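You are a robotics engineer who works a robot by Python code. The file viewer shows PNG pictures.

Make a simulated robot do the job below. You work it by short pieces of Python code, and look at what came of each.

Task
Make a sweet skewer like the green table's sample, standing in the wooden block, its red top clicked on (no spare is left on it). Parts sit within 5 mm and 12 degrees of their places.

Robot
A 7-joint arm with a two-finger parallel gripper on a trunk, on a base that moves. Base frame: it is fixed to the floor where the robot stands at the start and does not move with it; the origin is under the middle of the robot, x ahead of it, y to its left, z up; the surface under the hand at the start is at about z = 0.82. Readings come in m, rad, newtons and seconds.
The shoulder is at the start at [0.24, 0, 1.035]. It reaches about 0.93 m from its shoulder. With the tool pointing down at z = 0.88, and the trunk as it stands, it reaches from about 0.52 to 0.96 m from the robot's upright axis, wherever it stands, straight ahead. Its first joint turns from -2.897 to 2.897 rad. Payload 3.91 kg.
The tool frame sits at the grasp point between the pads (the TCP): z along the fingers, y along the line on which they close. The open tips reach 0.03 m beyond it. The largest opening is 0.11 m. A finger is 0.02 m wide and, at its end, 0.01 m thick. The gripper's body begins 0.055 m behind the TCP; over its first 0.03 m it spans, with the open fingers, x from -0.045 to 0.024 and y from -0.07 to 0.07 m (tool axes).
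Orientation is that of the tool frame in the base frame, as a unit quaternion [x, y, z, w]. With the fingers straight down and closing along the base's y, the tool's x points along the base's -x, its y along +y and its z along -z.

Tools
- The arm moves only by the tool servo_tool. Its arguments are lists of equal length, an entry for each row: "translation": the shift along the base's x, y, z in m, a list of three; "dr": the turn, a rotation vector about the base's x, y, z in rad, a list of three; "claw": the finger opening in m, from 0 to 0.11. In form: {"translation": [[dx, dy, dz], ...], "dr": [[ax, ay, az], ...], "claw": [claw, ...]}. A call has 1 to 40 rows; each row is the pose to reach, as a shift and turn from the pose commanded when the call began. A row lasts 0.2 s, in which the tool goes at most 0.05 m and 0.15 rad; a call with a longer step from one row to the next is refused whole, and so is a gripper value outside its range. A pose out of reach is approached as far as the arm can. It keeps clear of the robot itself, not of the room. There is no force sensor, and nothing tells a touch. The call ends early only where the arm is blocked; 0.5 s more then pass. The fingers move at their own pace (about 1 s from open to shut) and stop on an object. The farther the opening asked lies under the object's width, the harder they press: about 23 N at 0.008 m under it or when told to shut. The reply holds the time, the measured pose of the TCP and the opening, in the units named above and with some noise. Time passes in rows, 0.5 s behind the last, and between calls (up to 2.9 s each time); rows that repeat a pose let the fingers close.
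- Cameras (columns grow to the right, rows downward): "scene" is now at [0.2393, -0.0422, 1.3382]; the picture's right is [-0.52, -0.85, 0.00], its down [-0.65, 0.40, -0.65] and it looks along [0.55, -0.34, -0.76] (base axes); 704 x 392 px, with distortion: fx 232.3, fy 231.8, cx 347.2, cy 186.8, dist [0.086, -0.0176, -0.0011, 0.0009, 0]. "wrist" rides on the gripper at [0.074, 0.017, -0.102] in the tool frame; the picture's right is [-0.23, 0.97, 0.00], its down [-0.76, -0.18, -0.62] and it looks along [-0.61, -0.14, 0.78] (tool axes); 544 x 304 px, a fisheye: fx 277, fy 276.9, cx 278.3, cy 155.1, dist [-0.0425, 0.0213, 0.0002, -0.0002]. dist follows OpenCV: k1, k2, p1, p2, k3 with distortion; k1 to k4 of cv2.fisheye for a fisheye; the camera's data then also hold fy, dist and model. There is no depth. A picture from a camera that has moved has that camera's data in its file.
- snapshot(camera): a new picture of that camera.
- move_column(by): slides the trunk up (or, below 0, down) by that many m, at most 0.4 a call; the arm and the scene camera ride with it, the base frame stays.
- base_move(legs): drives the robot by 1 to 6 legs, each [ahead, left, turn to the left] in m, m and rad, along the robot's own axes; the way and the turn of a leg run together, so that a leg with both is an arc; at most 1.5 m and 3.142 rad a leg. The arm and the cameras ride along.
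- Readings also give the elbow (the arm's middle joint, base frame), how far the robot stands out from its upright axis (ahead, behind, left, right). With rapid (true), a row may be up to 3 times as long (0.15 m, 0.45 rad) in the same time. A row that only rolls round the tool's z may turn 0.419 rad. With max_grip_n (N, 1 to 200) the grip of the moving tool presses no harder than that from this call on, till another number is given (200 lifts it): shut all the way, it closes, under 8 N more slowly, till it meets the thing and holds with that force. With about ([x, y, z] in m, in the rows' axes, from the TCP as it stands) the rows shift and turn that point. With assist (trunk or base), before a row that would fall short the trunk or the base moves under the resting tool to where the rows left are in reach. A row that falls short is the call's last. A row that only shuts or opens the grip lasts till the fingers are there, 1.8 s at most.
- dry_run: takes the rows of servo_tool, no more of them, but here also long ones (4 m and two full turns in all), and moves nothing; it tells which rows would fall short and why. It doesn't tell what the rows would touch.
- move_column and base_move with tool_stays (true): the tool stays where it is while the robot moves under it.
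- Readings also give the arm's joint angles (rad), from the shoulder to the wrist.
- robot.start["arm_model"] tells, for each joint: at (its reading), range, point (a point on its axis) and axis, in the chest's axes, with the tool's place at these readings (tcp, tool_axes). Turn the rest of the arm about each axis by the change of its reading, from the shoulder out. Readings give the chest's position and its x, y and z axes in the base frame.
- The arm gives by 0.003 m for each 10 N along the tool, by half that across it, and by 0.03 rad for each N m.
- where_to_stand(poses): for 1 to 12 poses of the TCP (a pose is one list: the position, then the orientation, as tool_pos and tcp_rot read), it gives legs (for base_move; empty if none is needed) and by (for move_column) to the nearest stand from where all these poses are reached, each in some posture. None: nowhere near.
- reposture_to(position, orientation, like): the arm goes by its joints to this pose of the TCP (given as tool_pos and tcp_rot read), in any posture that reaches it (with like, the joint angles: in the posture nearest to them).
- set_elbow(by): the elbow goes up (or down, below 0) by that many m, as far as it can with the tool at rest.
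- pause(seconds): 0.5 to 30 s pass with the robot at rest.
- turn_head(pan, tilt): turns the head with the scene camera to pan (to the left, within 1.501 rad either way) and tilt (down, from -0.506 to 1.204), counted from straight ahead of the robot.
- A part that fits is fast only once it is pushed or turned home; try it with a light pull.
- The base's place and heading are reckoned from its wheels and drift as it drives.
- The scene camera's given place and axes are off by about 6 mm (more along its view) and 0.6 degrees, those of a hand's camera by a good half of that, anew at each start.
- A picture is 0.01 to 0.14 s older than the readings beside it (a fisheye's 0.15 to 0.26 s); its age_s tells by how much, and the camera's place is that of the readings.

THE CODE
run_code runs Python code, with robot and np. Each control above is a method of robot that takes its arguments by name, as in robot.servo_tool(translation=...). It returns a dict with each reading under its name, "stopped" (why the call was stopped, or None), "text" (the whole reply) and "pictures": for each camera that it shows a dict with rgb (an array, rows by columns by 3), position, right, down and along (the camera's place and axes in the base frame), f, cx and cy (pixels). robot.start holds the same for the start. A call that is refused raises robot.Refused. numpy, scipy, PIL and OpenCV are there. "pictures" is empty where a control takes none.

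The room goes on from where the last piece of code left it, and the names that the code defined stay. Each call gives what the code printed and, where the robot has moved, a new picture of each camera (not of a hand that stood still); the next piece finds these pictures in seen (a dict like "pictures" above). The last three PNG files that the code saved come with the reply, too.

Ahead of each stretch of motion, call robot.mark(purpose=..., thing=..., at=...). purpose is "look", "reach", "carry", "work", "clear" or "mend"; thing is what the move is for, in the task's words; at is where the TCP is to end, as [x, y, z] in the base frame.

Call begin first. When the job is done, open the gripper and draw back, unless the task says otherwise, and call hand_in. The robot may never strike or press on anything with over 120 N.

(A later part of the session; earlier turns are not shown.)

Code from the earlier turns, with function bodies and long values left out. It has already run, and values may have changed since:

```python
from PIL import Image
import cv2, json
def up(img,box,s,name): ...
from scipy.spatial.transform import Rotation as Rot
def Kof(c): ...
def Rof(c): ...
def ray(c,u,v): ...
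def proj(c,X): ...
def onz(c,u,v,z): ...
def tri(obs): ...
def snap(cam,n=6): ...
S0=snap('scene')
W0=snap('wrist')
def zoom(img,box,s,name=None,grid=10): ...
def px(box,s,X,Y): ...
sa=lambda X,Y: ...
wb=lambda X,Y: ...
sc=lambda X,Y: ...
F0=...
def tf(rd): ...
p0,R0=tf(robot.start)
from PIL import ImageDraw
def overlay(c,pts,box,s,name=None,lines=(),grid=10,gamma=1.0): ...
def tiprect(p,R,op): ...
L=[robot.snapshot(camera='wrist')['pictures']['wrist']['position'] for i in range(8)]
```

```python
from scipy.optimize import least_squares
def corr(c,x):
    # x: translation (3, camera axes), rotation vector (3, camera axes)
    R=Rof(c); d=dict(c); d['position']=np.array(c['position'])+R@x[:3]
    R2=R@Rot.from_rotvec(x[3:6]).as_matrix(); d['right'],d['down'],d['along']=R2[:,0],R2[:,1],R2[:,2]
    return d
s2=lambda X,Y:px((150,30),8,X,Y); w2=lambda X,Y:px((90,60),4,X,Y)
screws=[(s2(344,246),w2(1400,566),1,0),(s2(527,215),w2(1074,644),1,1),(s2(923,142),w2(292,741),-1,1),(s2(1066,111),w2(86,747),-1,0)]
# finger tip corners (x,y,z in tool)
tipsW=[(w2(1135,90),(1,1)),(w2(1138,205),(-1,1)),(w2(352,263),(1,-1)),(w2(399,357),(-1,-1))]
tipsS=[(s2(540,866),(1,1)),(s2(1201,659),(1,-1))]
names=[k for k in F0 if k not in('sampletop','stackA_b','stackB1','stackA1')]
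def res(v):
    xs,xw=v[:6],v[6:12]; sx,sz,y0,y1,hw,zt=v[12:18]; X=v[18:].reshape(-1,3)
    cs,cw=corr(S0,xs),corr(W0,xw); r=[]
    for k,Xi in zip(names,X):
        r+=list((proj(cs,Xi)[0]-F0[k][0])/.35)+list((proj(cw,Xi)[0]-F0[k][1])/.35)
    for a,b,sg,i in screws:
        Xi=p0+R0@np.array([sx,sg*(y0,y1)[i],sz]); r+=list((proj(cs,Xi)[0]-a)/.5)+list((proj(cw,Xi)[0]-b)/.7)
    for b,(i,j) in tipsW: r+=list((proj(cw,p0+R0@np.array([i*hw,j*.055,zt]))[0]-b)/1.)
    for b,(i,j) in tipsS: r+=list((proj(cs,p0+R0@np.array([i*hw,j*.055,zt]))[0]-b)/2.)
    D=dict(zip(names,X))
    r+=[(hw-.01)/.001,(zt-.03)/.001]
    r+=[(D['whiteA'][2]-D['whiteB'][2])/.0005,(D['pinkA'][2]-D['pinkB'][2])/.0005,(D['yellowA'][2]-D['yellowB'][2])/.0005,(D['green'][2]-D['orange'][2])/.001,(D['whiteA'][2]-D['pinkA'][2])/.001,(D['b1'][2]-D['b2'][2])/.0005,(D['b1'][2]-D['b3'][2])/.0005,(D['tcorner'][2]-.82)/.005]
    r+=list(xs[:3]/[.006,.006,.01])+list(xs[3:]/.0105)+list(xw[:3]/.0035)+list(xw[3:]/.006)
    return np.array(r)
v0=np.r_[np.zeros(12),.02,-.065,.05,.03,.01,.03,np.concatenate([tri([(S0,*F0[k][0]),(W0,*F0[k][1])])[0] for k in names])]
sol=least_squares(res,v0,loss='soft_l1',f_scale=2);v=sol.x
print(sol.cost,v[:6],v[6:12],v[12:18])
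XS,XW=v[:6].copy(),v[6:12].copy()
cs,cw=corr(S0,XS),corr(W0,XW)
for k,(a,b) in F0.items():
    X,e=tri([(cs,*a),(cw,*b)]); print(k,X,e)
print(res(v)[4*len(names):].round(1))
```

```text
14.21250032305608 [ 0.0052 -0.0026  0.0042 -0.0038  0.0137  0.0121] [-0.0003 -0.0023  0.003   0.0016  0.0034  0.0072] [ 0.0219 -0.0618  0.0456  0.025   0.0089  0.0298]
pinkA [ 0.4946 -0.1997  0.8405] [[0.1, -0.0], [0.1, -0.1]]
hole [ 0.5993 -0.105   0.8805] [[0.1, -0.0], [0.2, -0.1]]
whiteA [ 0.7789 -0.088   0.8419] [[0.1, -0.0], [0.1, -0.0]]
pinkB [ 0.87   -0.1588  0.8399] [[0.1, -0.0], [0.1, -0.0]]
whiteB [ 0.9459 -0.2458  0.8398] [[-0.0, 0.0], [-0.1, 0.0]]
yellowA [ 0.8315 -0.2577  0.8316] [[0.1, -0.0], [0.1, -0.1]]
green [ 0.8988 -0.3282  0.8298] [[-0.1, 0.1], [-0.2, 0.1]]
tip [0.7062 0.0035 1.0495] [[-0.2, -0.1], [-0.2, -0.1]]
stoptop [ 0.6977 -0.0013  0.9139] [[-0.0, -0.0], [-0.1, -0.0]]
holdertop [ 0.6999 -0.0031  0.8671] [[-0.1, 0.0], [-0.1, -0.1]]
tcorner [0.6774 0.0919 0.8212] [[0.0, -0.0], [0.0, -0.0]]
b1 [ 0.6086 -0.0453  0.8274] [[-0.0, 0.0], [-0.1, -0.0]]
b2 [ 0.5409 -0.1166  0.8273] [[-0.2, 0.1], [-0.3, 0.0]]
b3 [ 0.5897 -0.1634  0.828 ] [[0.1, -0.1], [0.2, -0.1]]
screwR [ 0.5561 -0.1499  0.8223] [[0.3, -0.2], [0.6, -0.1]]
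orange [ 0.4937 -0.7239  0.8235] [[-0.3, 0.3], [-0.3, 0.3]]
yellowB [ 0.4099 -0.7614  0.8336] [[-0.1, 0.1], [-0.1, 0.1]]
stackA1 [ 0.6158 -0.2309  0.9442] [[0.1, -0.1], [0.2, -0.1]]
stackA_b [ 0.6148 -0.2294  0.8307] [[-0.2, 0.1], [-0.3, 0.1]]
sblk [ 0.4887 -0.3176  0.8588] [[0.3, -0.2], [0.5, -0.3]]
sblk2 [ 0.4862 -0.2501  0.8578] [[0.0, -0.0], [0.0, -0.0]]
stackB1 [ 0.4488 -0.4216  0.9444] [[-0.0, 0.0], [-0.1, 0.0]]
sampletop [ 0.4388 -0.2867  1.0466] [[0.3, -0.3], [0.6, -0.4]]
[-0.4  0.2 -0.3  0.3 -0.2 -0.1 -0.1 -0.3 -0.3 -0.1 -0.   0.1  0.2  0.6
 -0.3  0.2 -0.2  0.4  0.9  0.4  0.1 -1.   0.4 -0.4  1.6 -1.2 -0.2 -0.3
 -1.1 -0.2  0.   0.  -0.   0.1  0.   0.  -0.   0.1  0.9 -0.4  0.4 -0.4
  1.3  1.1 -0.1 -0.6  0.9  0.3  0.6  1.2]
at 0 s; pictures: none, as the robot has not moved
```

```python
def ortho(c,z,xr,yr,res_=0.001,name=None,grid=.05):
    xs=np.arange(xr[1],xr[0],-res_); ys=np.arange(yr[1],yr[0],-res_)
    G=np.stack(np.meshgrid(xs,ys,indexing='ij'),-1); Pn=np.c_[G.reshape(-1,2),np.full(G.shape[0]*G.shape[1],z)]
    q=proj(c,Pn).reshape(len(xs),len(ys),2).astype(np.float32)
    im=Image.fromarray(cv2.remap(c['rgb'],q[...,0],q[...,1],cv2.INTER_CUBIC)); d=ImageDraw.Draw(im)
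    for x in np.arange(np.ceil(xr[0]/grid)*grid,xr[1],grid):
        Y=(xr[1]-x)/res_; d.line([0,Y,10,Y],fill=(255,255,0)); d.text((12,Y-5),'%.3f'%x,fill=(255,255,0))
    for y in np.arange(np.ceil(yr[0]/grid)*grid,yr[1],grid):
        X=(yr[1]-y)/res_; d.line([X,0,X,10],fill=(255,255,0)); d.text((X-14,12),'%.3f'%y,fill=(255,255,0))
    if name: im.save(name)
    return im
ortho(cs,.82,(.15,1.15),(-1.05,.2),.001,'a.png')
for k,p,z in [('red',sc(165,345),.835),('blue',sc(319,548),.84),('blue2',sc(1240,311),.84),('cardR',sc(300,280),.82),('orange',sc(571,166),.829),('sB1',(434,172),.944),('sB2',(433,153),.944),('sB3',(376,165),.944),('sB4',(378,149),.944),('sA1',(327,161),.944),('sA2',(354,155),.944),('sA3',(342,125),.944),('sA4',(318,128),.944)]:
    print(k,onz(cs,*p,z))
def Rtool(psi,tilt=0,roll=0):
    # psi: heading of the tool's -x; tilt>0: fingers point forward
    return Rot.from_euler('z',psi,degrees=True)*Rot.from_euler('y',-tilt,degrees=True)*Rot.from_euler('x',roll,degrees=True)*Rot.from_quat([0,1,0,0])
def pose(p,psi,tilt=0): return list(map(float,p))+Rtool(psi,tilt).as_quat().tolist()
PL=[pose([.70,0,1.03],-10),pose([.6,-.105,1.12],-20),pose([.6,-.105,.97],-20),pose([.779,-.088,.852],-20),pose([.899,-.328,.852],-40),pose([.87,-.159,.852],-20),pose([.83,-.258,.852],-40),pose([.946,-.246,.852],-30),pose([.494,-.72,.852],-70),pose([.495,-.2,.852],-70),pose([.52,-.53,.86],-70)]
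print(robot.where_to_stand(poses=PL)['text'])
for q in PL: print(q[:3],robot.where_to_stand(poses=[q])['text'])
```

```text
red [ 0.5012 -0.5314  0.835 ]
blue [ 0.4153 -0.5021  0.84  ]
blue2 [ 0.3323 -0.8128  0.84  ]
cardR [ 0.5067 -0.607   0.82  ]
orange [ 0.4916 -0.7185  0.829 ]
sB1 [ 0.4511 -0.4213  0.944 ]
sB2 [ 0.4996 -0.4672  0.944 ]
sB3 [ 0.5414 -0.3229  0.944 ]
sB4 [ 0.5854 -0.3621  0.944 ]
sA1 [ 0.6163 -0.2302  0.944 ]
sA2 [ 0.5993 -0.2979  0.944 ]
sA3 [ 0.7222 -0.3381  0.944 ]
sA4 [ 0.7456 -0.274   0.944 ]
legs: [[0.075, -0.225, 0.0], [0.0, 0.0, -0.524]]
by: -0.1
[0.7, 0.0, 1.03] legs: []
by: 0.0
[0.6, -0.105, 1.12] legs: []
by: 0.0
[0.6, -0.105, 0.97] legs: []
by: 0.0
[0.779, -0.088, 0.852] legs: []
by: 0.0
[0.899, -0.328, 0.852] legs: [[0.15, -0.075, 0.0]]
by: 0.0
[0.87, -0.159, 0.852] legs: [[0.075, 0.0, 0.0]]
by: 0.0
[0.83, -0.258, 0.852] legs: [[0.075, 0.0, 0.0]]
by: 0.0
[0.946, -0.246, 0.852] legs: [[0.15, -0.075, 0.0]]
by: 0.0
[0.494, -0.72, 0.852] legs: [[0.0, -0.225, 0.0]]
by: 0.0
[0.495, -0.2, 0.852] legs: []
by: 0.0
[0.52, -0.53, 0.86] legs: [[0.075, 0.0, 0.0]]
by: 0.0
at 0 s; pictures: scene, wrist, a.png
```

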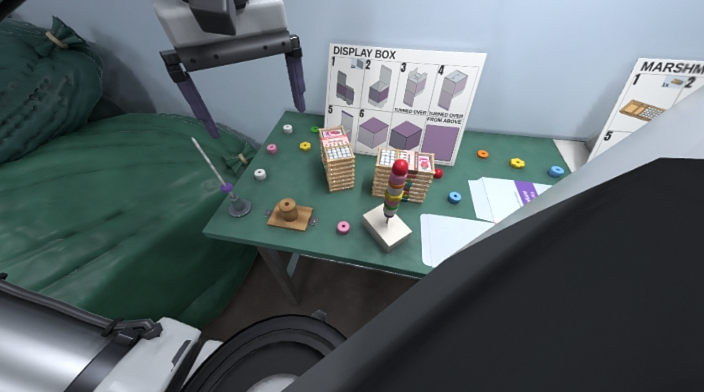

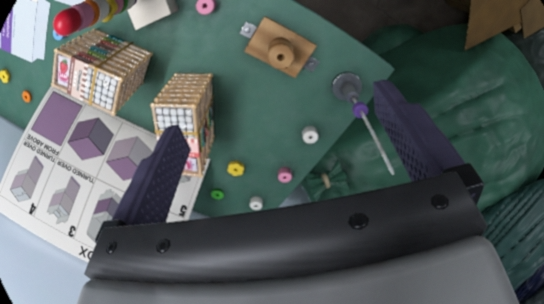

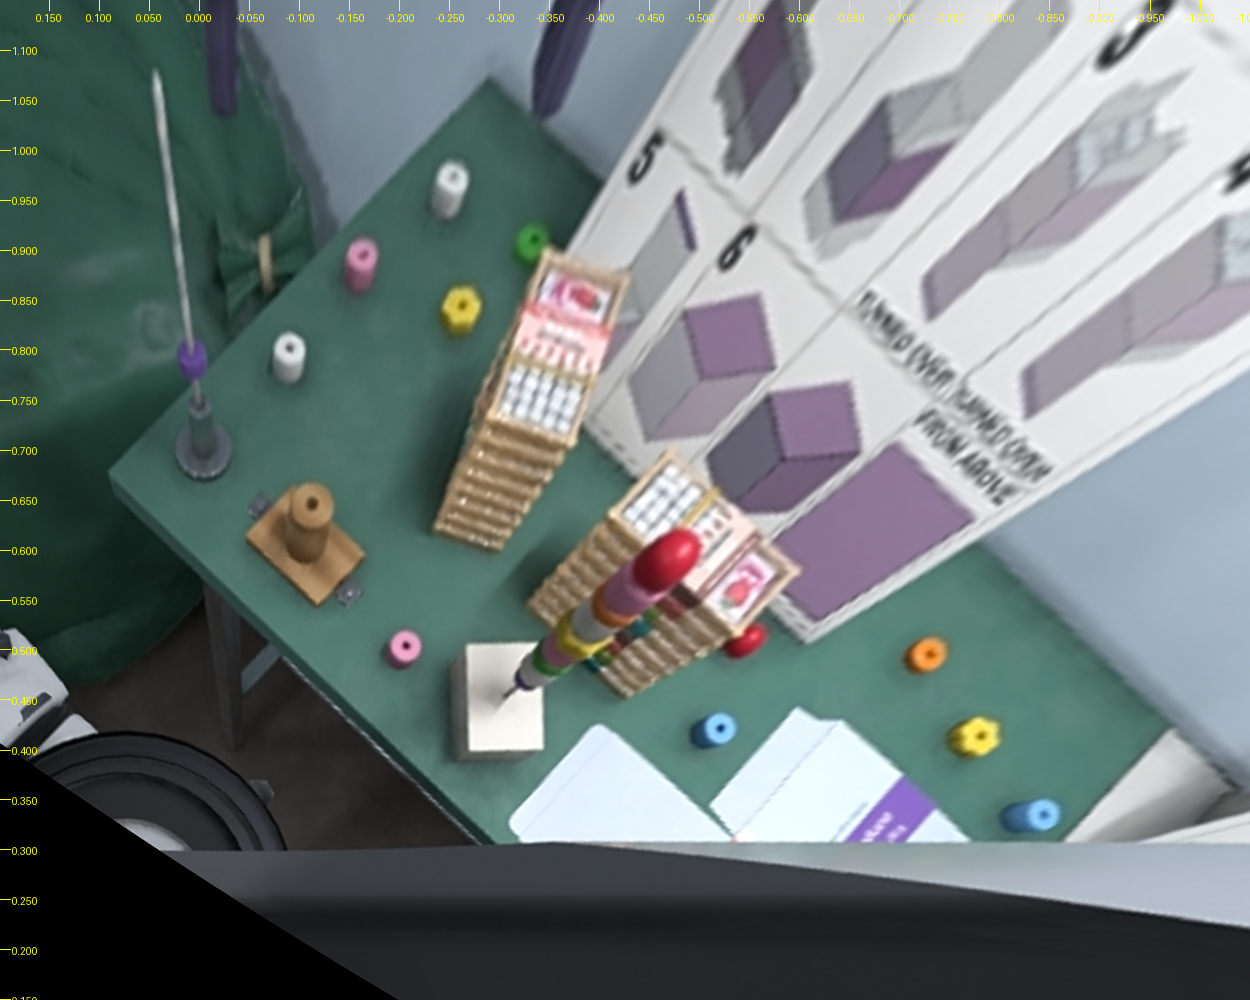

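```python
cmdP=np.array(robot.start['tool_pos']); cmdR=Rtool(0)
def rows_for(poses,P=None,R=None):
    P=cmdP if P is None else P; R=cmdR if R is None else R
    return dict(translation=[(np.array(p)-P).tolist() for p,r,c in poses],dr=[(r*R.inv()).as_rotvec().tolist() for p,r,c in poses],claw=[float(c) for p,r,c in poses])
def dry(poses):
    r=robot.dry_run(**rows_for(poses)); return r
r=dry([([.87,-.159,1.0],Rtool(-20),.05),([.87,-.159,.852],Rtool(-20),.05)]); print(r)
for p,psi,t in [([.899,-.328],-40,0),([.899,-.328],-40,15),([.946,-.246],-30,0),([.946,-.246],-30,20),([.83,-.258],-30,0),([.492,-.72],-70,0),([.492,-.72],-70,15),([.501,-.531],-70,0),([.495,-.2],-70,0)]:
    r=dry([(p+[1.1],Rtool(psi,t),.05),(p+[.852],Rtool(psi,t),.05)]); print(p,psi,t,r['text'])
print('cardBL',onz(cw,*wb(150,955),.82),'cardBR',onz(cs,*sc(300,280),.82))
n=np.array([.72,-.694,0])
for nm,q in[('TL',(330,43.5)),('TR',(486.5,53))]:
    for z in(1.05,1.1,1.15):
        X=onz(cs,*q,z); print(nm,X,X@n,X@np.array([.694,.72,0]))
print('backL',onz(cs,285,110.5,.82),'backR',onz(cs,*sc(1195,35),.82))
```

```text
{'stopped': None, 'text': 'every row is in reach', 'every row is in reach': '', 'pictures': {}}
[0.899, -0.328] -40 0 would fall short: row 1, 2 (row 1: joint 6, 7 at its end (1 is at the shoulder); short by 0.079 m and 0.122 rad; no clear posture reaches the last pose from here; it does with the base 0.1 m ahead and 0.0 to the left; it does with the tool turned by [0.052, -0.524, 0.0] rad about the base axes; with assist the robot looks for a place from which the rows are in reach)
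[0.899, -0.328] -40 15 would fall short: row 1, 2 (row 1: joint 7 at its end (1 is at the shoulder); short by 0.035 m and 0.07 rad; another posture of the arm reaches the last pose; with assist the robot looks for a place from which the rows are in reach)
[0.946, -0.246] -30 0 would fall short: row 1, 2 (row 1: joint 6, 7 at its end (1 is at the shoulder); short by 0.086 m and 0.105 rad; no clear posture reaches the last pose from here; it does with the base 0.1 m ahead and 0.0 to the left; it does with the tool turned by [0.14, -0.506, 0.0] rad about the base axes; with assist the robot looks for a place from which the rows are in reach)
[0.946, -0.246] -30 20 would fall short: row 1, 2 (row 1: joint 7 at its end (1 is at the shoulder); short by 0.023 m and 0.035 rad; another posture of the arm reaches the last pose; with assist the robot looks for a place from which the rows are in reach)
[0.83, -0.258] -30 0 every row is in reach
[0.492, -0.72] -70 0 would fall short: row 1, 2 (row 1: the arm is stretched; short by 0.107 m and 0.209 rad; no clear posture reaches the last pose from here; it does with the base 0.0 m ahead and -0.1 to the left; it does with the tool turned by [-0.489, -0.175, 0.0] rad about the base axes; with assist the robot looks for a place from which the rows are in reach)
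[0.492, -0.72] -70 15 would fall short: row 1, 2 (row 1: the arm is stretched; short by 0.045 m and 0.087 rad; another posture of the arm reaches the last pose; with assist the robot looks for a place from which the rows are in reach)
[0.501, -0.531] -70 0 every row is in reach
[0.495, -0.2] -70 0 every row is in reach
cardBL [ 0.799  -0.3073  0.82  ] cardBR [ 0.5067 -0.607   0.82  ]
TL [ 0.9786 -0.4528  1.05  ] 1.0188424324352159 0.3530966274146999
TL [ 0.8499 -0.3824  1.1   ] 0.8773024182455281 0.3144659761163085
TL [ 0.7212 -0.312   1.15  ] 0.7357624040558409 0.27583532481791717
TR [ 0.658  -0.7901  1.05  ] 1.0220552152454987 -0.11222220572307381
TR [ 0.5852 -0.6608  1.1   ] 0.8799548490944907 -0.06969507693329326
TR [ 0.5124 -0.5316  1.15  ] 0.7378544829434834 -0.027167948143512626
backL [ 1.0734 -0.2878  0.82  ] backR [ 0.4231 -0.9722  0.82  ]
at 0 s; pictures: scene, wrist
```

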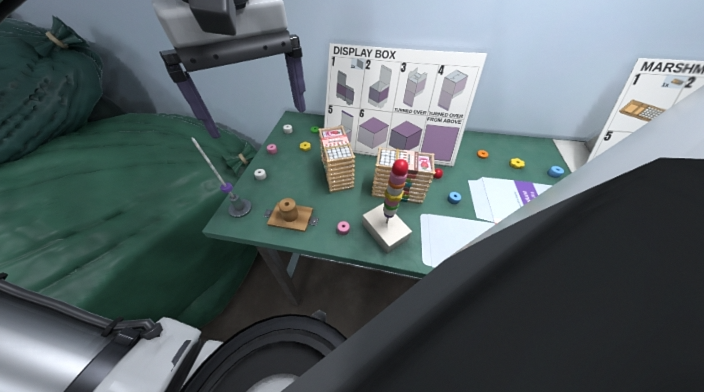

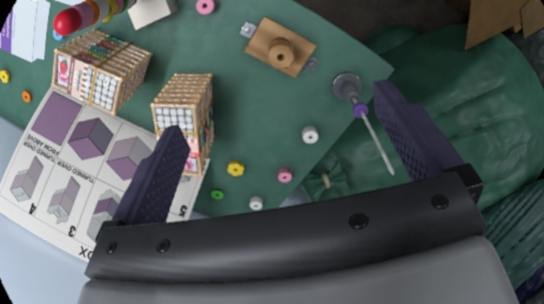

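```python
AM=robot.start['arm_model']
qa=np.array(AM['at']);QR=np.array(AM['range']);PT=np.array(AM['point']);AX=np.array(AM['axis']);AX/=np.linalg.norm(AX,axis=1)[:,None]
def fk(q):
    R=np.eye(3);t=np.zeros(3);pts=[];axs=[]
    for i in range(7):
        pts.append(R@PT[i]+t);axs.append(R@AX[i])
        Ri=Rot.from_rotvec(AX[i]*(q[i]-qa[i])).as_matrix()
        t=R@(PT[i]-Ri@PT[i])+t; R=R@Ri
    return R@np.array(AM['tcp'])+t,R@np.array(AM['tool_axes']).T,np.array(pts),np.array(axs)
print(fk(np.zeros(7)))
def tobase(B,p,r,dz=0):
    Rb=Rot.from_euler('z',B[2],degrees=True)
    return Rb.inv().apply(np.array(p)-[B[0],B[1],dz]),Rb.inv()*r
tests={'block':([.6,-.105],-10,0,1.13,.99),'whiteA':([.779,-.088],-10,0,1.1,.852),'green':([.899,-.328],-134,12,1.0,.852),'green2':([.899,-.328],-90,12,1.0,.852),'pinkB':([.87,-.159],-10,0,1.0,.852),'whiteB':([.946,-.246],-10,0,1.0,.852),'orange':([.492,-.72],-60,0,1.1,.852),'pinkA':([.495,-.2],-60,0,1.1,.852),'red':([.501,-.531],-90,0,1.1,.855)}
for B in[(.09,-.02,-20),(.1,0,-35),(.12,0,-45)]:
    print(B)
    for k,(p,psi,t,z1,z2) in tests.items():
        ps=[(*tobase(B,p+[z],Rtool(psi,t)),.05) for z in(z1,z2)]
        print('  ',k,dry(ps)['text'][:230])
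```

```text
(array([ 0.1001, -0.    , -0.925 ]), array([[-1.    , -0.    ,  0.0001],
       [-0.    ,  1.    ,  0.0001],
       [-0.0001,  0.0001, -1.    ]]), array([[ 0.1   ,  0.    ,  0.1   ],
       [ 0.1   ,  0.    ,  0.    ],
       [ 0.1   ,  0.    , -0.1079],
       [ 0.1353,  0.    , -0.36  ],
       [ 0.1001, -0.    , -0.4753],
       [ 0.1001,  0.    , -0.72  ],
       [ 0.1001,  0.    , -0.79  ]]), array([[ 0.    ,  0.    , -1.    ],
       [ 0.0001, -1.    ,  0.    ],
       [-0.    ,  0.    , -1.    ],
       [-0.    , -1.    ,  0.    ],
       [-0.    , -0.0001, -1.    ],
       [ 0.    , -1.    , -0.    ],
       [ 0.0001,  0.0001, -1.    ]]))
(0.09, -0.02, -20)
   block every row is in reach
   whiteA every row is in reach
   green would fall short: row 1, 2 (row 1: joint 6, 7 at its end (1 is at the shoulder); short by 0.192 m and 1.03 rad; another posture of the arm reaches the last pose; with assist the robot looks for a place from which the rows are in r
   green2 would fall short: row 1, 2 (row 1: joint 6, 7 at its end (1 is at the shoulder); short by 0.126 m and 0.419 rad; another posture of the arm reaches the last pose; with assist the robot looks for a place from which the rows are in 
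   pinkB every row is in reach
   whiteB every row is in reach
   orange every row is in reach
   pinkA would fall short: row 2 (row 2: joint 4 at its end (1 is at the shoulder); short by 0.162 m and 0.0 rad; the last pose is in reach with the trunk moved by -0.2 m; with assist the robot looks for a place from which the rows are in 
   red every row is in reach
(0.1, 0, -35)
   block every row is in reach
   whiteA every row is in reach
   green would fall short: row 1, 2 (row 1: joint 6, 7 at its end (1 is at the shoulder); short by 0.24 m and 0.942 rad; another posture of the arm reaches the last pose; with assist the robot looks for a place from which the rows are in r
   green2 would fall short: row 1, 2 (row 1: joint 6, 7 at its end (1 is at the shoulder); short by 0.163 m and 0.367 rad; another posture of the arm reaches the last pose; with assist the robot looks for a place from which the rows are in 
   pinkB every row is in reach
   whiteB every row is in reach
   orange every row is in reach
   pinkA would fall short: row 2 (row 2: joint 4 at its end (1 is at the shoulder); short by 0.157 m and 0.0 rad; the last pose is in reach with the trunk moved by -0.2 m; with assist the robot looks for a place from which the rows are in 
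   red every row is in reach
(0.12, 0, -45)
   block would fall short: row 1, 2 (row 1: the arm would meet the robot's body; short by 0.028 m and 0.052 rad; another posture of the arm reaches the last pose; with assist the robot looks for a place from which the rows are in reach)
   whiteA every row is in reach
   green would fall short: row 1, 2 (row 1: joint 6, 7 at its end (1 is at the shoulder); short by 0.278 m and 0.855 rad; another posture of the arm reaches the last pose; with assist the robot looks for a place from which the rows are in 
   green2 would fall short: row 1, 2 (row 1: joint 6, 7 at its end (1 is at the shoulder); short by 0.195 m and 0.314 rad; another posture of the arm reaches the last pose; with assist the robot looks for a place from which the rows are in 
   pinkB every row is in reach
   whiteB every row is in reach
   orange every row is in reach
   pinkA would fall short: row 2 (row 2: joint 4 at its end (1 is at the shoulder); short by 0.156 m and 0.0 rad; the last pose is in reach with the trunk moved by -0.2 m; with assist the robot looks for a place from which the rows are in 
   red every row is in reach
at 0 s; pictures: scene, wrist
```

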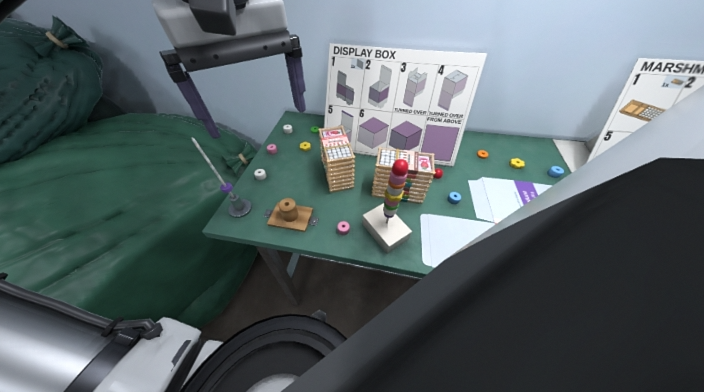

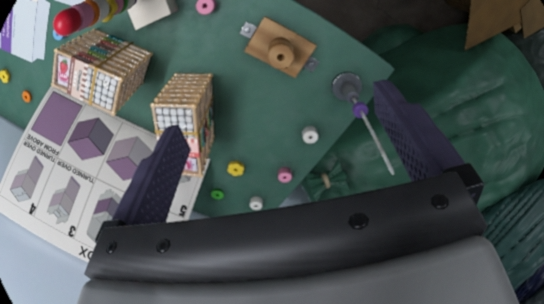

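```python
nv=np.array([.72,-.694,0]);nv/=np.linalg.norm(nv);tv=np.array([-nv[1],nv[0],0])
def box_from(a,b,c,z0,z1):
    a,b,c=[np.array(list(x)+[0.]) for x in(a,b,c)]
    e1=b-a;L1=np.linalg.norm(e1);e1/=L1;e2=np.cross([0,0,1],e1);L2=(c-a)@e2
    return (a+e1*L1/2+e2*L2/2+[0,0,(z0+z1)/2],np.stack([e1,e2,[0,0,1]],1),np.array([L1/2,abs(L2)/2,(z1-z0)/2]))
def cyl(x,y,r,z0,z1): return (np.array([x,y,(z0+z1)/2]),np.eye(3),np.array([r,r,(z1-z0)/2]))
cu=nv*np.sin(np.radians(30))+np.array([0,0,np.cos(np.radians(30))])
OB={'stackA':box_from((.6163,-.2302),(.7456,-.274),(.5993,-.2979),.82,.947),
'stackB':box_from((.4511,-.4213),(.5414,-.3229),(.4996,-.4672),.82,.947),
'card':(np.array([.653,-.457,.82])+cu*.15,np.stack([tv,cu,np.cross(tv,cu)],1),np.array([.21,.15,.004])),
'wall':(nv*1.475+[0,0,1],np.stack([nv,tv,[0,0,1]],1),np.array([.5,3,2])),
'sample':cyl(.439,-.287,.017,.82,1.065),'sbase':box_from((.486,-.25),(.489,-.318),(.39,-.25),.82,.86),
'skewer':cyl(.599,-.105,.017,.82,1.07),'holder':cyl(.7,-.002,.012,.82,.87)}
def sdf(b,X):
    q=np.abs((X-b[0])@b[1])-b[2]; return np.linalg.norm(np.maximum(q,0),axis=1)+np.minimum(q.max(1),0)
def gridbox(x,y,z,st=.008):
    g=[np.linspace(a,b,max(2,int(np.ceil((b-a)/st))+1)) for a,b in(x,y,z)]
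    return np.stack(np.meshgrid(*g),-1).reshape(-1,3)
def handpts(op):
    L=[gridbox((-.01,.01),(op/2,op/2+.016),(-.055,.03)),gridbox((-.01,.01),(-op/2-.016,-op/2),(-.055,.03)),
       gridbox((-.045,.024),(-max(.056,op/2+.016),max(.056,op/2+.016)),(-.12,-.055)),gridbox((.024,.1),(-.012,.046),(-.135,-.082))]
    a=np.linspace(0,2*np.pi,20);L+=[np.c_[.052*np.cos(a),.052*np.sin(a),np.full(20,z)] for z in np.arange(-.26,-.12,.01)]
    return np.concatenate(L)
def clear(p,r,op,skip=()):
    X=np.array(p)+r.apply(handpts(op)); d={k:sdf(b,X).min() for k,b in OB.items() if k not in skip}
    k=min(d,key=d.get); return round(float(d[k]),3),k
for nm,xy,zt in[('green',(.899,-.328),.823),('yellowA',(.8315,-.2577),.823),('orange',(.492,-.7185),.823),('pinkA',(.4946,-.2),.823),('red',(.501,-.531),.825),('whiteB',(.946,-.246),.823)]:
    print(nm)
    for t in(0,10,15):
        out=[]
        for psi in range(-60,300,20):
            r=Rtool(psi,t);p=np.array(xy+(zt+.01*np.sin(np.radians(t)),))-r.apply([0,0,.03])
            out.append('%d:%d'%(psi,1000*min(clear(p+[0,0,h],r,.05)[0] for h in(0,.05,.1))))
        print('  ',t,' '.join(out))
```

```text
green
   0 -60:-4 -40:-4 -20:-4 0:-3 20:-4 40:-4 60:-4 80:-4 100:-4 120:-4 140:-3 160:-10 180:-4 200:-4 220:2 240:-2 260:-4 280:-4
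   10 -60:-4 -40:-4 -20:-4 0:-4 20:-4 40:-4 60:-4 80:-4 100:-10 120:-25 140:-30 160:-35 180:-23 200:3 220:21 240:14 260:-2 280:-3
   15 -60:-4 -40:-4 -20:-3 0:-4 20:-4 40:-4 60:-4 80:-4 100:-20 120:-37 140:-42 160:-46 180:-32 200:-2 220:28 240:22 260:5 280:-1
yellowA
   0 -60:17 -40:8 -20:16 0:0 20:-8 40:-12 60:11 80:5 100:-3 120:-4 140:16 160:16 180:21 200:17 220:8 240:16 260:26 280:29
   10 -60:18 -40:15 -20:16 0:-7 20:-22 40:-24 60:7 80:-4 100:-4 120:-4 140:11 160:16 180:21 200:21 220:23 240:29 260:26 280:29
   15 -60:18 -40:12 -20:16 0:-11 20:-29 40:-28 60:7 80:-4 100:-4 120:-4 140:5 160:16 180:21 200:23 220:31 240:37 260:27 280:30
orange
   0 -60:30 -40:31 -20:21 0:18 20:27 40:40 60:33 80:21 100:18 120:23 140:19 160:12 180:12 200:-3 220:-4 240:-4 260:1 280:23
   10 -60:26 -40:32 -20:28 0:29 20:44 40:58 60:48 80:35 100:12 120:-3 140:-8 160:-13 180:-2 200:-4 220:-4 240:-4 260:-2 280:19
   15 -60:24 -40:33 -20:30 0:36 20:52 40:64 60:52 80:29 100:2 120:-15 140:-20 160:-24 180:-10 200:-4 220:-4 240:-4 260:-3 280:14
pinkA
   0 -60:13 -40:13 -20:9 0:9 20:15 40:-3 60:-14 80:-14 100:4 120:21 140:13 160:9 180:9 200:15 220:17 240:11 260:25 280:16
   10 -60:17 -40:13 -20:9 0:9 20:5 40:-4 60:-15 80:-16 100:4 120:7 140:6 160:2 180:-5 200:16 220:-7 240:-10 260:21 280:31
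   15 -60:22 -40:13 -20:9 0:9 20:-3 40:-16 60:-15 80:-16 100:-1 120:-3 140:-4 160:-9 180:-12 200:11 220:-15 240:-15 260:21 280:35
red
   0 -60:-10 -40:3 -20:5 0:9 20:5 40:-5 60:11 80:15 100:19 120:11 140:-3 160:4 180:9 200:6 220:13 240:11 260:-10 280:-10
   10 -60:-25 -40:-3 -20:4 0:9 20:5 40:11 60:13 80:15 100:11 120:-3 140:-4 160:-4 180:-3 200:5 220:-4 240:6 260:-27 280:-27
   15 -60:-26 -40:-7 -20:4 0:9 20:5 40:15 60:13 80:16 100:9 120:-4 140:-4 160:-4 180:-4 200:5 220:-5 240:1 260:-33 280:-33
whiteB
   0 -60:64 -40:71 -20:59 0:52 20:53 40:45 60:40 80:37 100:35 120:24 140:20 160:13 180:19 200:38 220:65 240:58 260:52 280:54
   10 -60:79 -40:87 -20:73 0:63 20:42 40:22 60:18 80:15 100:13 120:-2 140:-7 160:-12 180:0 200:26 220:62 240:62 260:60 280:66
   15 -60:86 -40:87 -20:74 0:64 20:35 40:10 60:4 80:4 100:3 120:-14 140:-19 160:-23 180:-9 200:21 220:61 240:64 260:65 280:73
at 0 s; pictures: none, as the robot has not moved
```

```python
for nm,q,zs in[('legfoot',(298,303),(0,.2,.4)),('legtop',(262,248),(.76,.7)),('sack',(215,320),(0,.2)),('sackL',(90,300),(0,.3,.5)),('sackL2',(5,275),(0,.3,.5))]:
    print(nm,[onz(cs,*q,z).round(2) for z in zs])
B=(.10,.04,0)
seq=[([.70,0,1.12],45,0),([.70,0,1.02],45,0),([.7,0,1.1],45,0),([.6,-.105,1.1],45,0),([.6,-.105,1.0],45,0),([.6,-.105,1.12],45,0),([.779,-.088,1.0],130,0),([.779,-.088,.853],130,0),([.7,-.088,1.12],170,0),([.6,-.105,1.12],190,0),([.6,-.105,1.0],190,0),([.6,-.105,1.12],190,0),([.92,-.3,1.05],230,13),([.904,-.322,.853],230,13),([.92,-.3,1.05],230,13),([.6,-.105,1.12],190,13),([.946,-.246,1.0],220,0),([.946,-.246,.853],220,0)]
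ps=[(*tobase(B,p,Rtool(psi,t),.12),.05) for p,psi,t in seq]
print(dry(ps)['text'])
```

```text
legfoot [array([ 0.66, -0.01,  0.  ]), array([ 0.6 , -0.02,  0.2 ]), array([ 0.53, -0.02,  0.4 ])]
legtop [array([ 0.59, -0.01,  0.76]), array([ 0.63, -0.01,  0.7 ])]
sack [array([ 0.81,  0.35, -0.  ]), array([0.73, 0.29, 0.2 ])]
sackL [array([1.25, 0.84, 0.  ]), array([1.02, 0.64, 0.3 ]), array([0.87, 0.51, 0.5 ])]
sackL2 [array([1.64, 1.2 , 0.  ]), array([1.33, 0.92, 0.3 ]), array([1.12, 0.73, 0.5 ])]
would fall short: row 10, 11, 12, 13, 14, 15, 16, 17, 18 (row 10: joint 6, 7 at its end (1 is at the shoulder); short by 0.021 m and 1.326 rad; another posture of the arm reaches the last pose; with assist the robot looks for a place from which the rows are in reach)
at 0 s; pictures: scene, wrist
```

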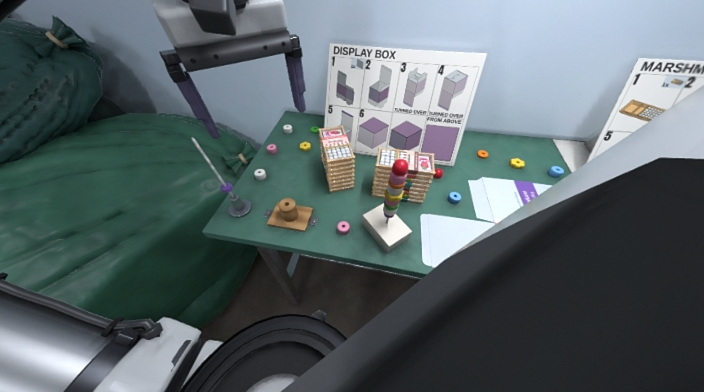

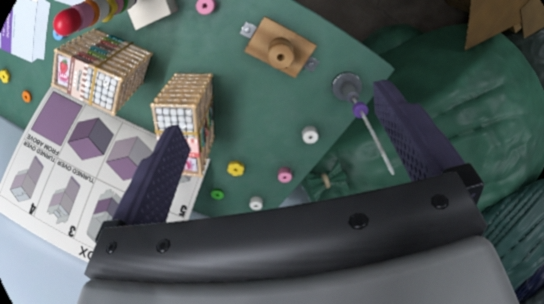

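```python
def rows_for(poses,P=None,R=None):
    P=cmdP if P is None else P; R=cmdR if R is None else R
    dr=[];prev=np.zeros(3)
    for p,r,c in poses:
        v=(r*R.inv()).as_rotvec();n_=np.linalg.norm(v)
        if n_>1e-6:
            v2=v*(1-2*np.pi/n_)
            if np.linalg.norm(v2-prev)<np.linalg.norm(v-prev): v=v2
        dr.append(v.tolist());prev=v
    return dict(translation=[(np.array(p)-P).tolist() for p,r,c in poses],dr=dr,claw=[float(c) for p,r,c in poses])
print(dry(ps)['text'])
B=(.05,.03,-35)
seq=[([.6,-.105,1.13],90,0),([.6,-.105,1.13],180,0),([.6,-.105,1.05],180,0),([.6,-.105,1.15],180,0),([.5,-.66,1.15],40,0),([.492,-.7185,.853],40,0),([.5,-.66,1.15],40,0),([.6,-.105,1.15],180,0),([.495,-.2,1.1],220,0),([.495,-.2,.853],220,0),([.495,-.2,1.13],220,0),([.5,-.53,1.13],100,0),([.5,-.53,.86],100,0)]
ps=[(*tobase(B,p,Rtool(psi,t),.12),.05) for p,psi,t in seq]
print(dry(ps)['text'])
```

```text
every row is in reach
would fall short: row 10, 11 (row 10: joint 4 at its end (1 is at the shoulder); short by 0.159 m and 0.0 rad; another posture of the arm reaches the last pose; with assist the robot looks for a place from which the rows are in reach)
at 0 s; pictures: scene, wrist
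```

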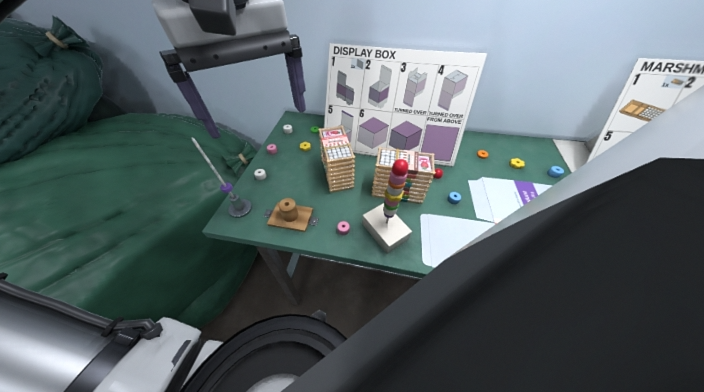

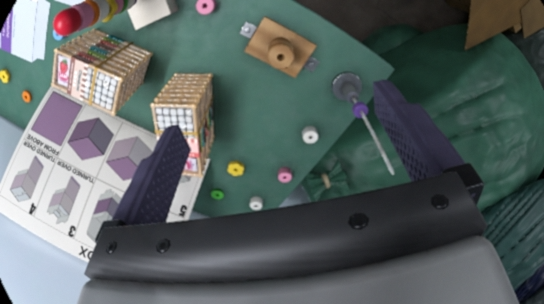

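```python
robot.mark(purpose='reach',thing='skewer stick',at=[0.70,0.0,1.02])
r1=robot.base_move(legs=[[0.10,0.04,0.0]]); print(r1['text'])
r2=robot.move_column(by=0.12,tool_stays=True); print(r2['text'])
S1=snap('scene');W1=snap('wrist')
zoom(S1['rgb'],(0,0,704,392),2,'a.png',grid=50)
zoom(W1['rgb'],(0,0,544,304),3,'b.png',grid=50)
```

```text
clock: 1.6
tool_pos: [0.6456, -0.0599, 1.1741]
tcp_rot: [0.0, 1.0, 0.001, 0.0]
opening: 0.1099
joint angles: [-0.805, 1.997, 0.848, 1.918, 0.855, 2.011, 1.698]
elbow: [0.5827, 0.2502, 1.2045]
trunk travel left (down, up): [-0.55, 0.132]
robot x, y, heading: [0.1019, 0.0362, -0.001]
stands out: [0.591, 0.34, 0.34, 0.34]
chest position: [0.2398, 0.0398, 1.0349]
chest axes: [[1.0, 0.0008, 0.0004], [-0.0008, 1.0, 0.0001], [-0.0004, -0.0001, 1.0]]
head pan, tilt: [-0.546, 0.866]
clock: 4.1
tool_pos: [0.6476, -0.059, 1.1728]
tcp_rot: [0.0, 1.0, 0.001, 0.0]
opening: 0.1099
joint angles: [-0.852, 1.822, 1.016, 2.194, 1.025, 1.843, 1.651]
elbow: [0.5877, 0.2813, 1.2636]
trunk travel left (down, up): [-0.67, 0.012]
robot x, y, heading: [0.1023, 0.0363, -0.001]
stands out: [0.592, 0.34, 0.34, 0.34]
chest position: [0.2408, 0.0391, 1.1548]
chest axes: [[1.0, 0.0008, 0.0001], [-0.0008, 1.0, 0.0], [-0.0001, 0.0, 1.0]]
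head pan, tilt: [-0.546, 0.866]
at 4 s; pictures: scene, wrist, a.png, b.png
```

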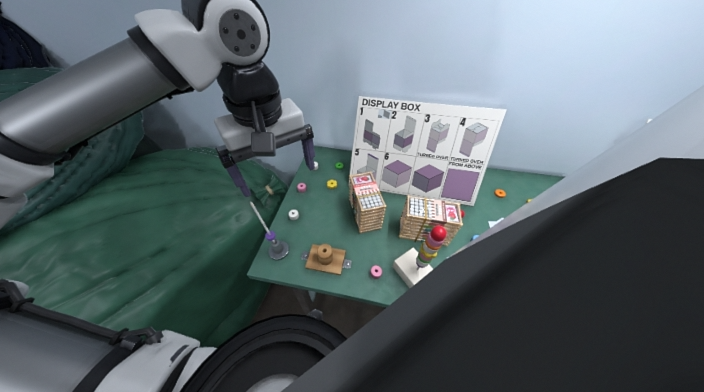

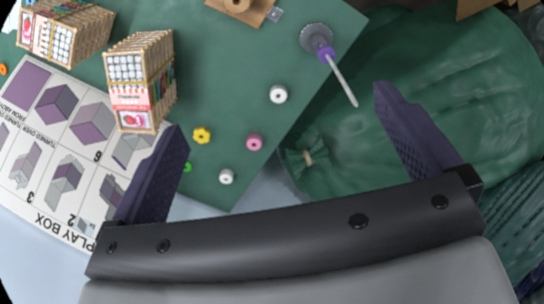

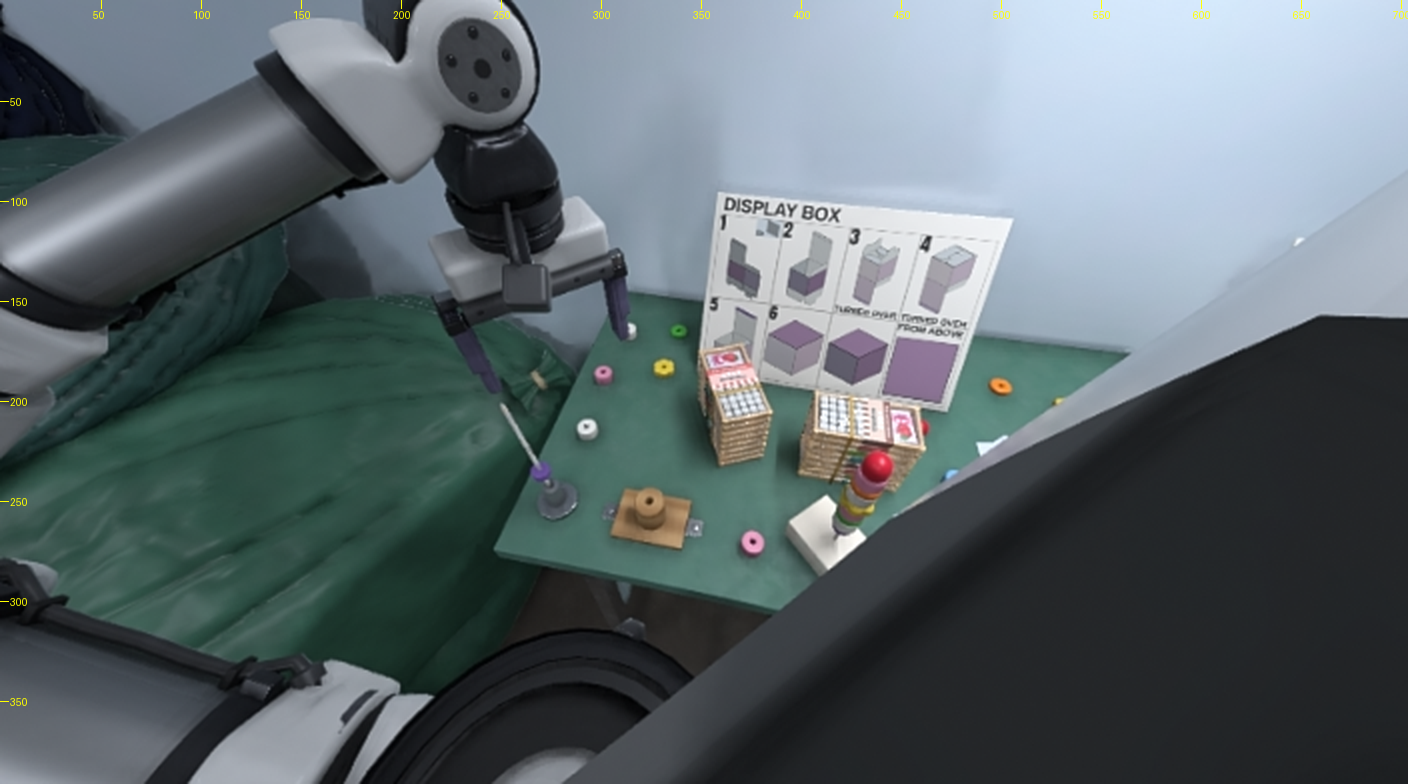

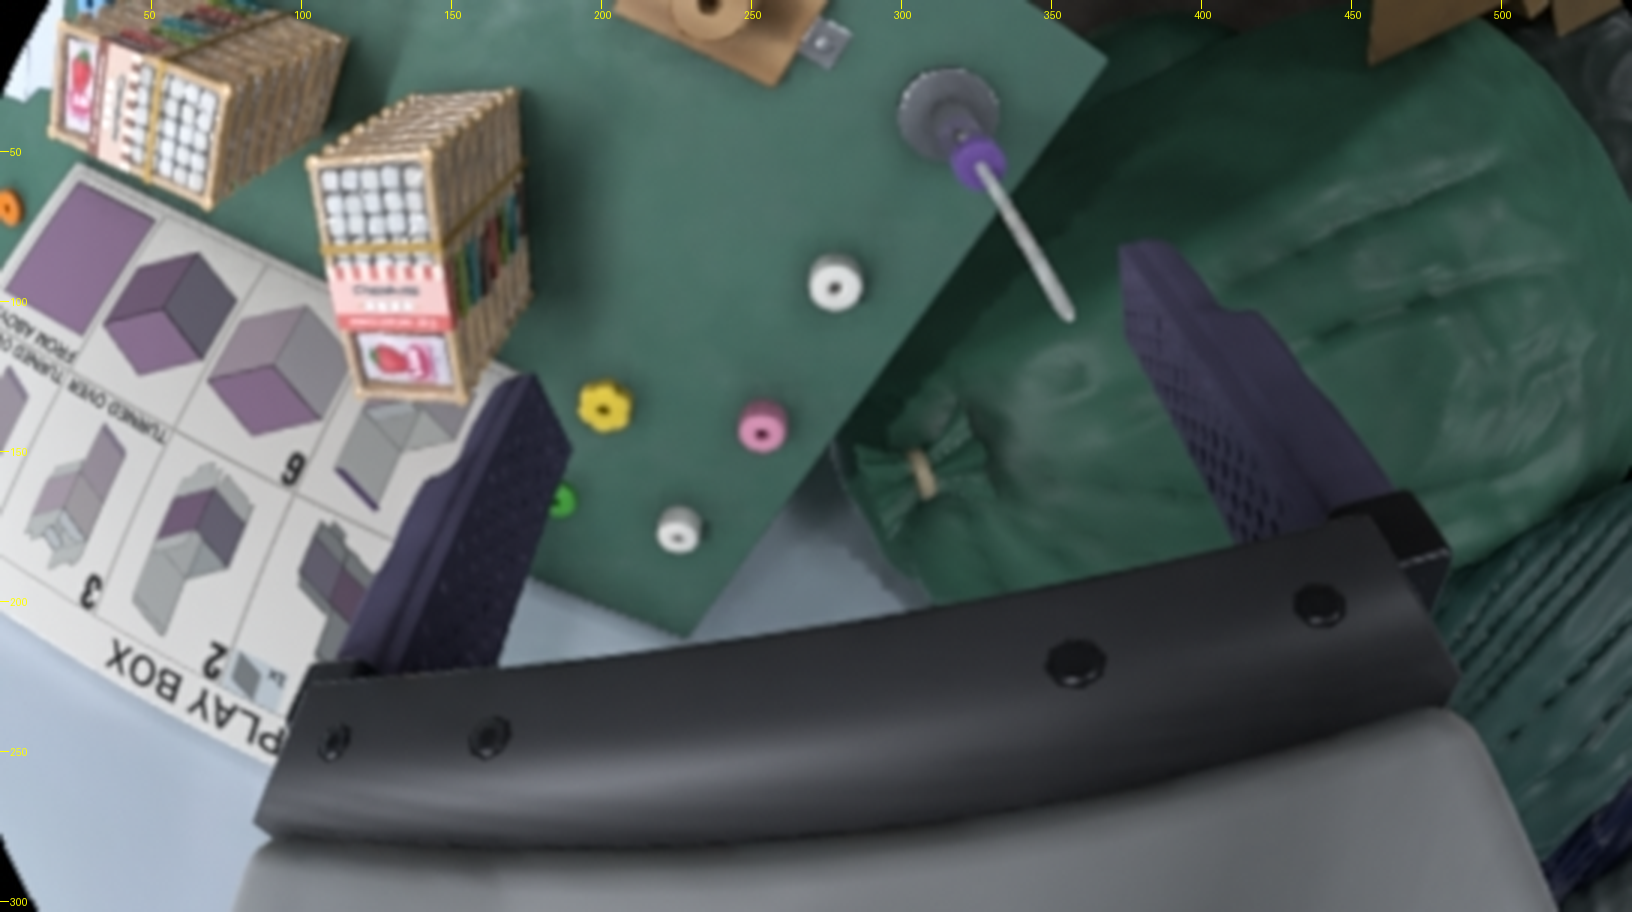

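```python
IM={'S0':(S0,'s',0),'W0':(W0,'w',0),'S1':(S1,'s',1),'W1':(W1,'w',1)}
OBS={}
for k,(a,b) in F0.items():
    if k in('sampletop','stackA_b'): continue
    OBS[k]={'S0':a,'W0':b}
MAP={k:tri([(cs,*a),(cw,*b)])[0] for k,(a,b) in F0.items()}
def blob(c,uv,r=3.,sign=-1,it=4):
    g=c['rgb'].astype(float).mean(2); u,v=uv
    G=cv2.resize(g,None,fx=4,fy=4,interpolation=cv2.INTER_CUBIC)
    for i in range(it):
        U,V=(u+.5)*4-.5,(v+.5)*4-.5;R_=int(r*4+2)
        x0,x1,y0,y1=max(int(U)-R_,0),min(int(U)+R_+1,G.shape[1]),max(int(V)-R_,0),min(int(V)+R_+1,G.shape[0])
        w=G[y0:y1,x0:x1]*-sign; yy,xx=np.mgrid[y0:y1,x0:x1]; m=np.hypot(xx-U,yy-V)<=r*4
        lo=w[m].min();hi=np.percentile(w[m],80); ww=np.clip((lo+.65*(hi-lo))-w,0,None)*m
        u,v=((ww*xx).sum()/ww.sum()+.5)/4-.5,((ww*yy).sum()/ww.sum()+.5)/4-.5
    return (u,v)
def sheet(c,items,name,half=12,s=10,cols=6,gamma=1):
    # items: name->uv ; tiles centred on the rounded uv, with a mark at uv
    n_=len(items);rws=(n_+cols-1)//cols;W=2*half*s
    out=Image.new('RGB',(min(cols,n_)*W,rws*W))
    img=Image.fromarray((255*(c['rgb']/255.)**gamma).astype(np.uint8))
    for i,(k,uv) in enumerate(items.items()):
        x0,y0=int(round(uv[0]))-half,int(round(uv[1]))-half
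        t=img.crop((x0,y0,x0+2*half,y0+2*half)).resize((W,W),Image.LANCZOS);d=ImageDraw.Draw(t)
        X,Y=(uv[0]-x0+.5)*s,(uv[1]-y0+.5)*s
        for a,b in[(-12,-4),(4,12)]:
            d.line([X+a,Y,X+b,Y],fill=(255,0,0));d.line([X,Y+a,X,Y+b],fill=(255,0,0))
        d.text((3,3),'%s %.1f %.1f'%(k,*uv),fill=(255,255,0));d.rectangle([0,0,W-1,W-1],outline=(0,0,0))
        out.paste(t,((i%cols)*W,(i//cols)*W))
    out.save(name)
def inview(c,uv,m=1): return m<uv[0]<c['rgb'].shape[1]-m and m<uv[1]<c['rgb'].shape[0]-m
for nm,c,X,f in[('S1',S1,XS,'a.png'),('W1',W1,XW,'b.png')]:
    cc=corr(c,X); it={k:proj(cc,MAP[k])[0] for k in OBS}; it={k:v for k,v in it.items() if inview(c,v,-2)}
    sheet(c,it,f)
```

```text
at 4 s; pictures: a.png, b.png
```

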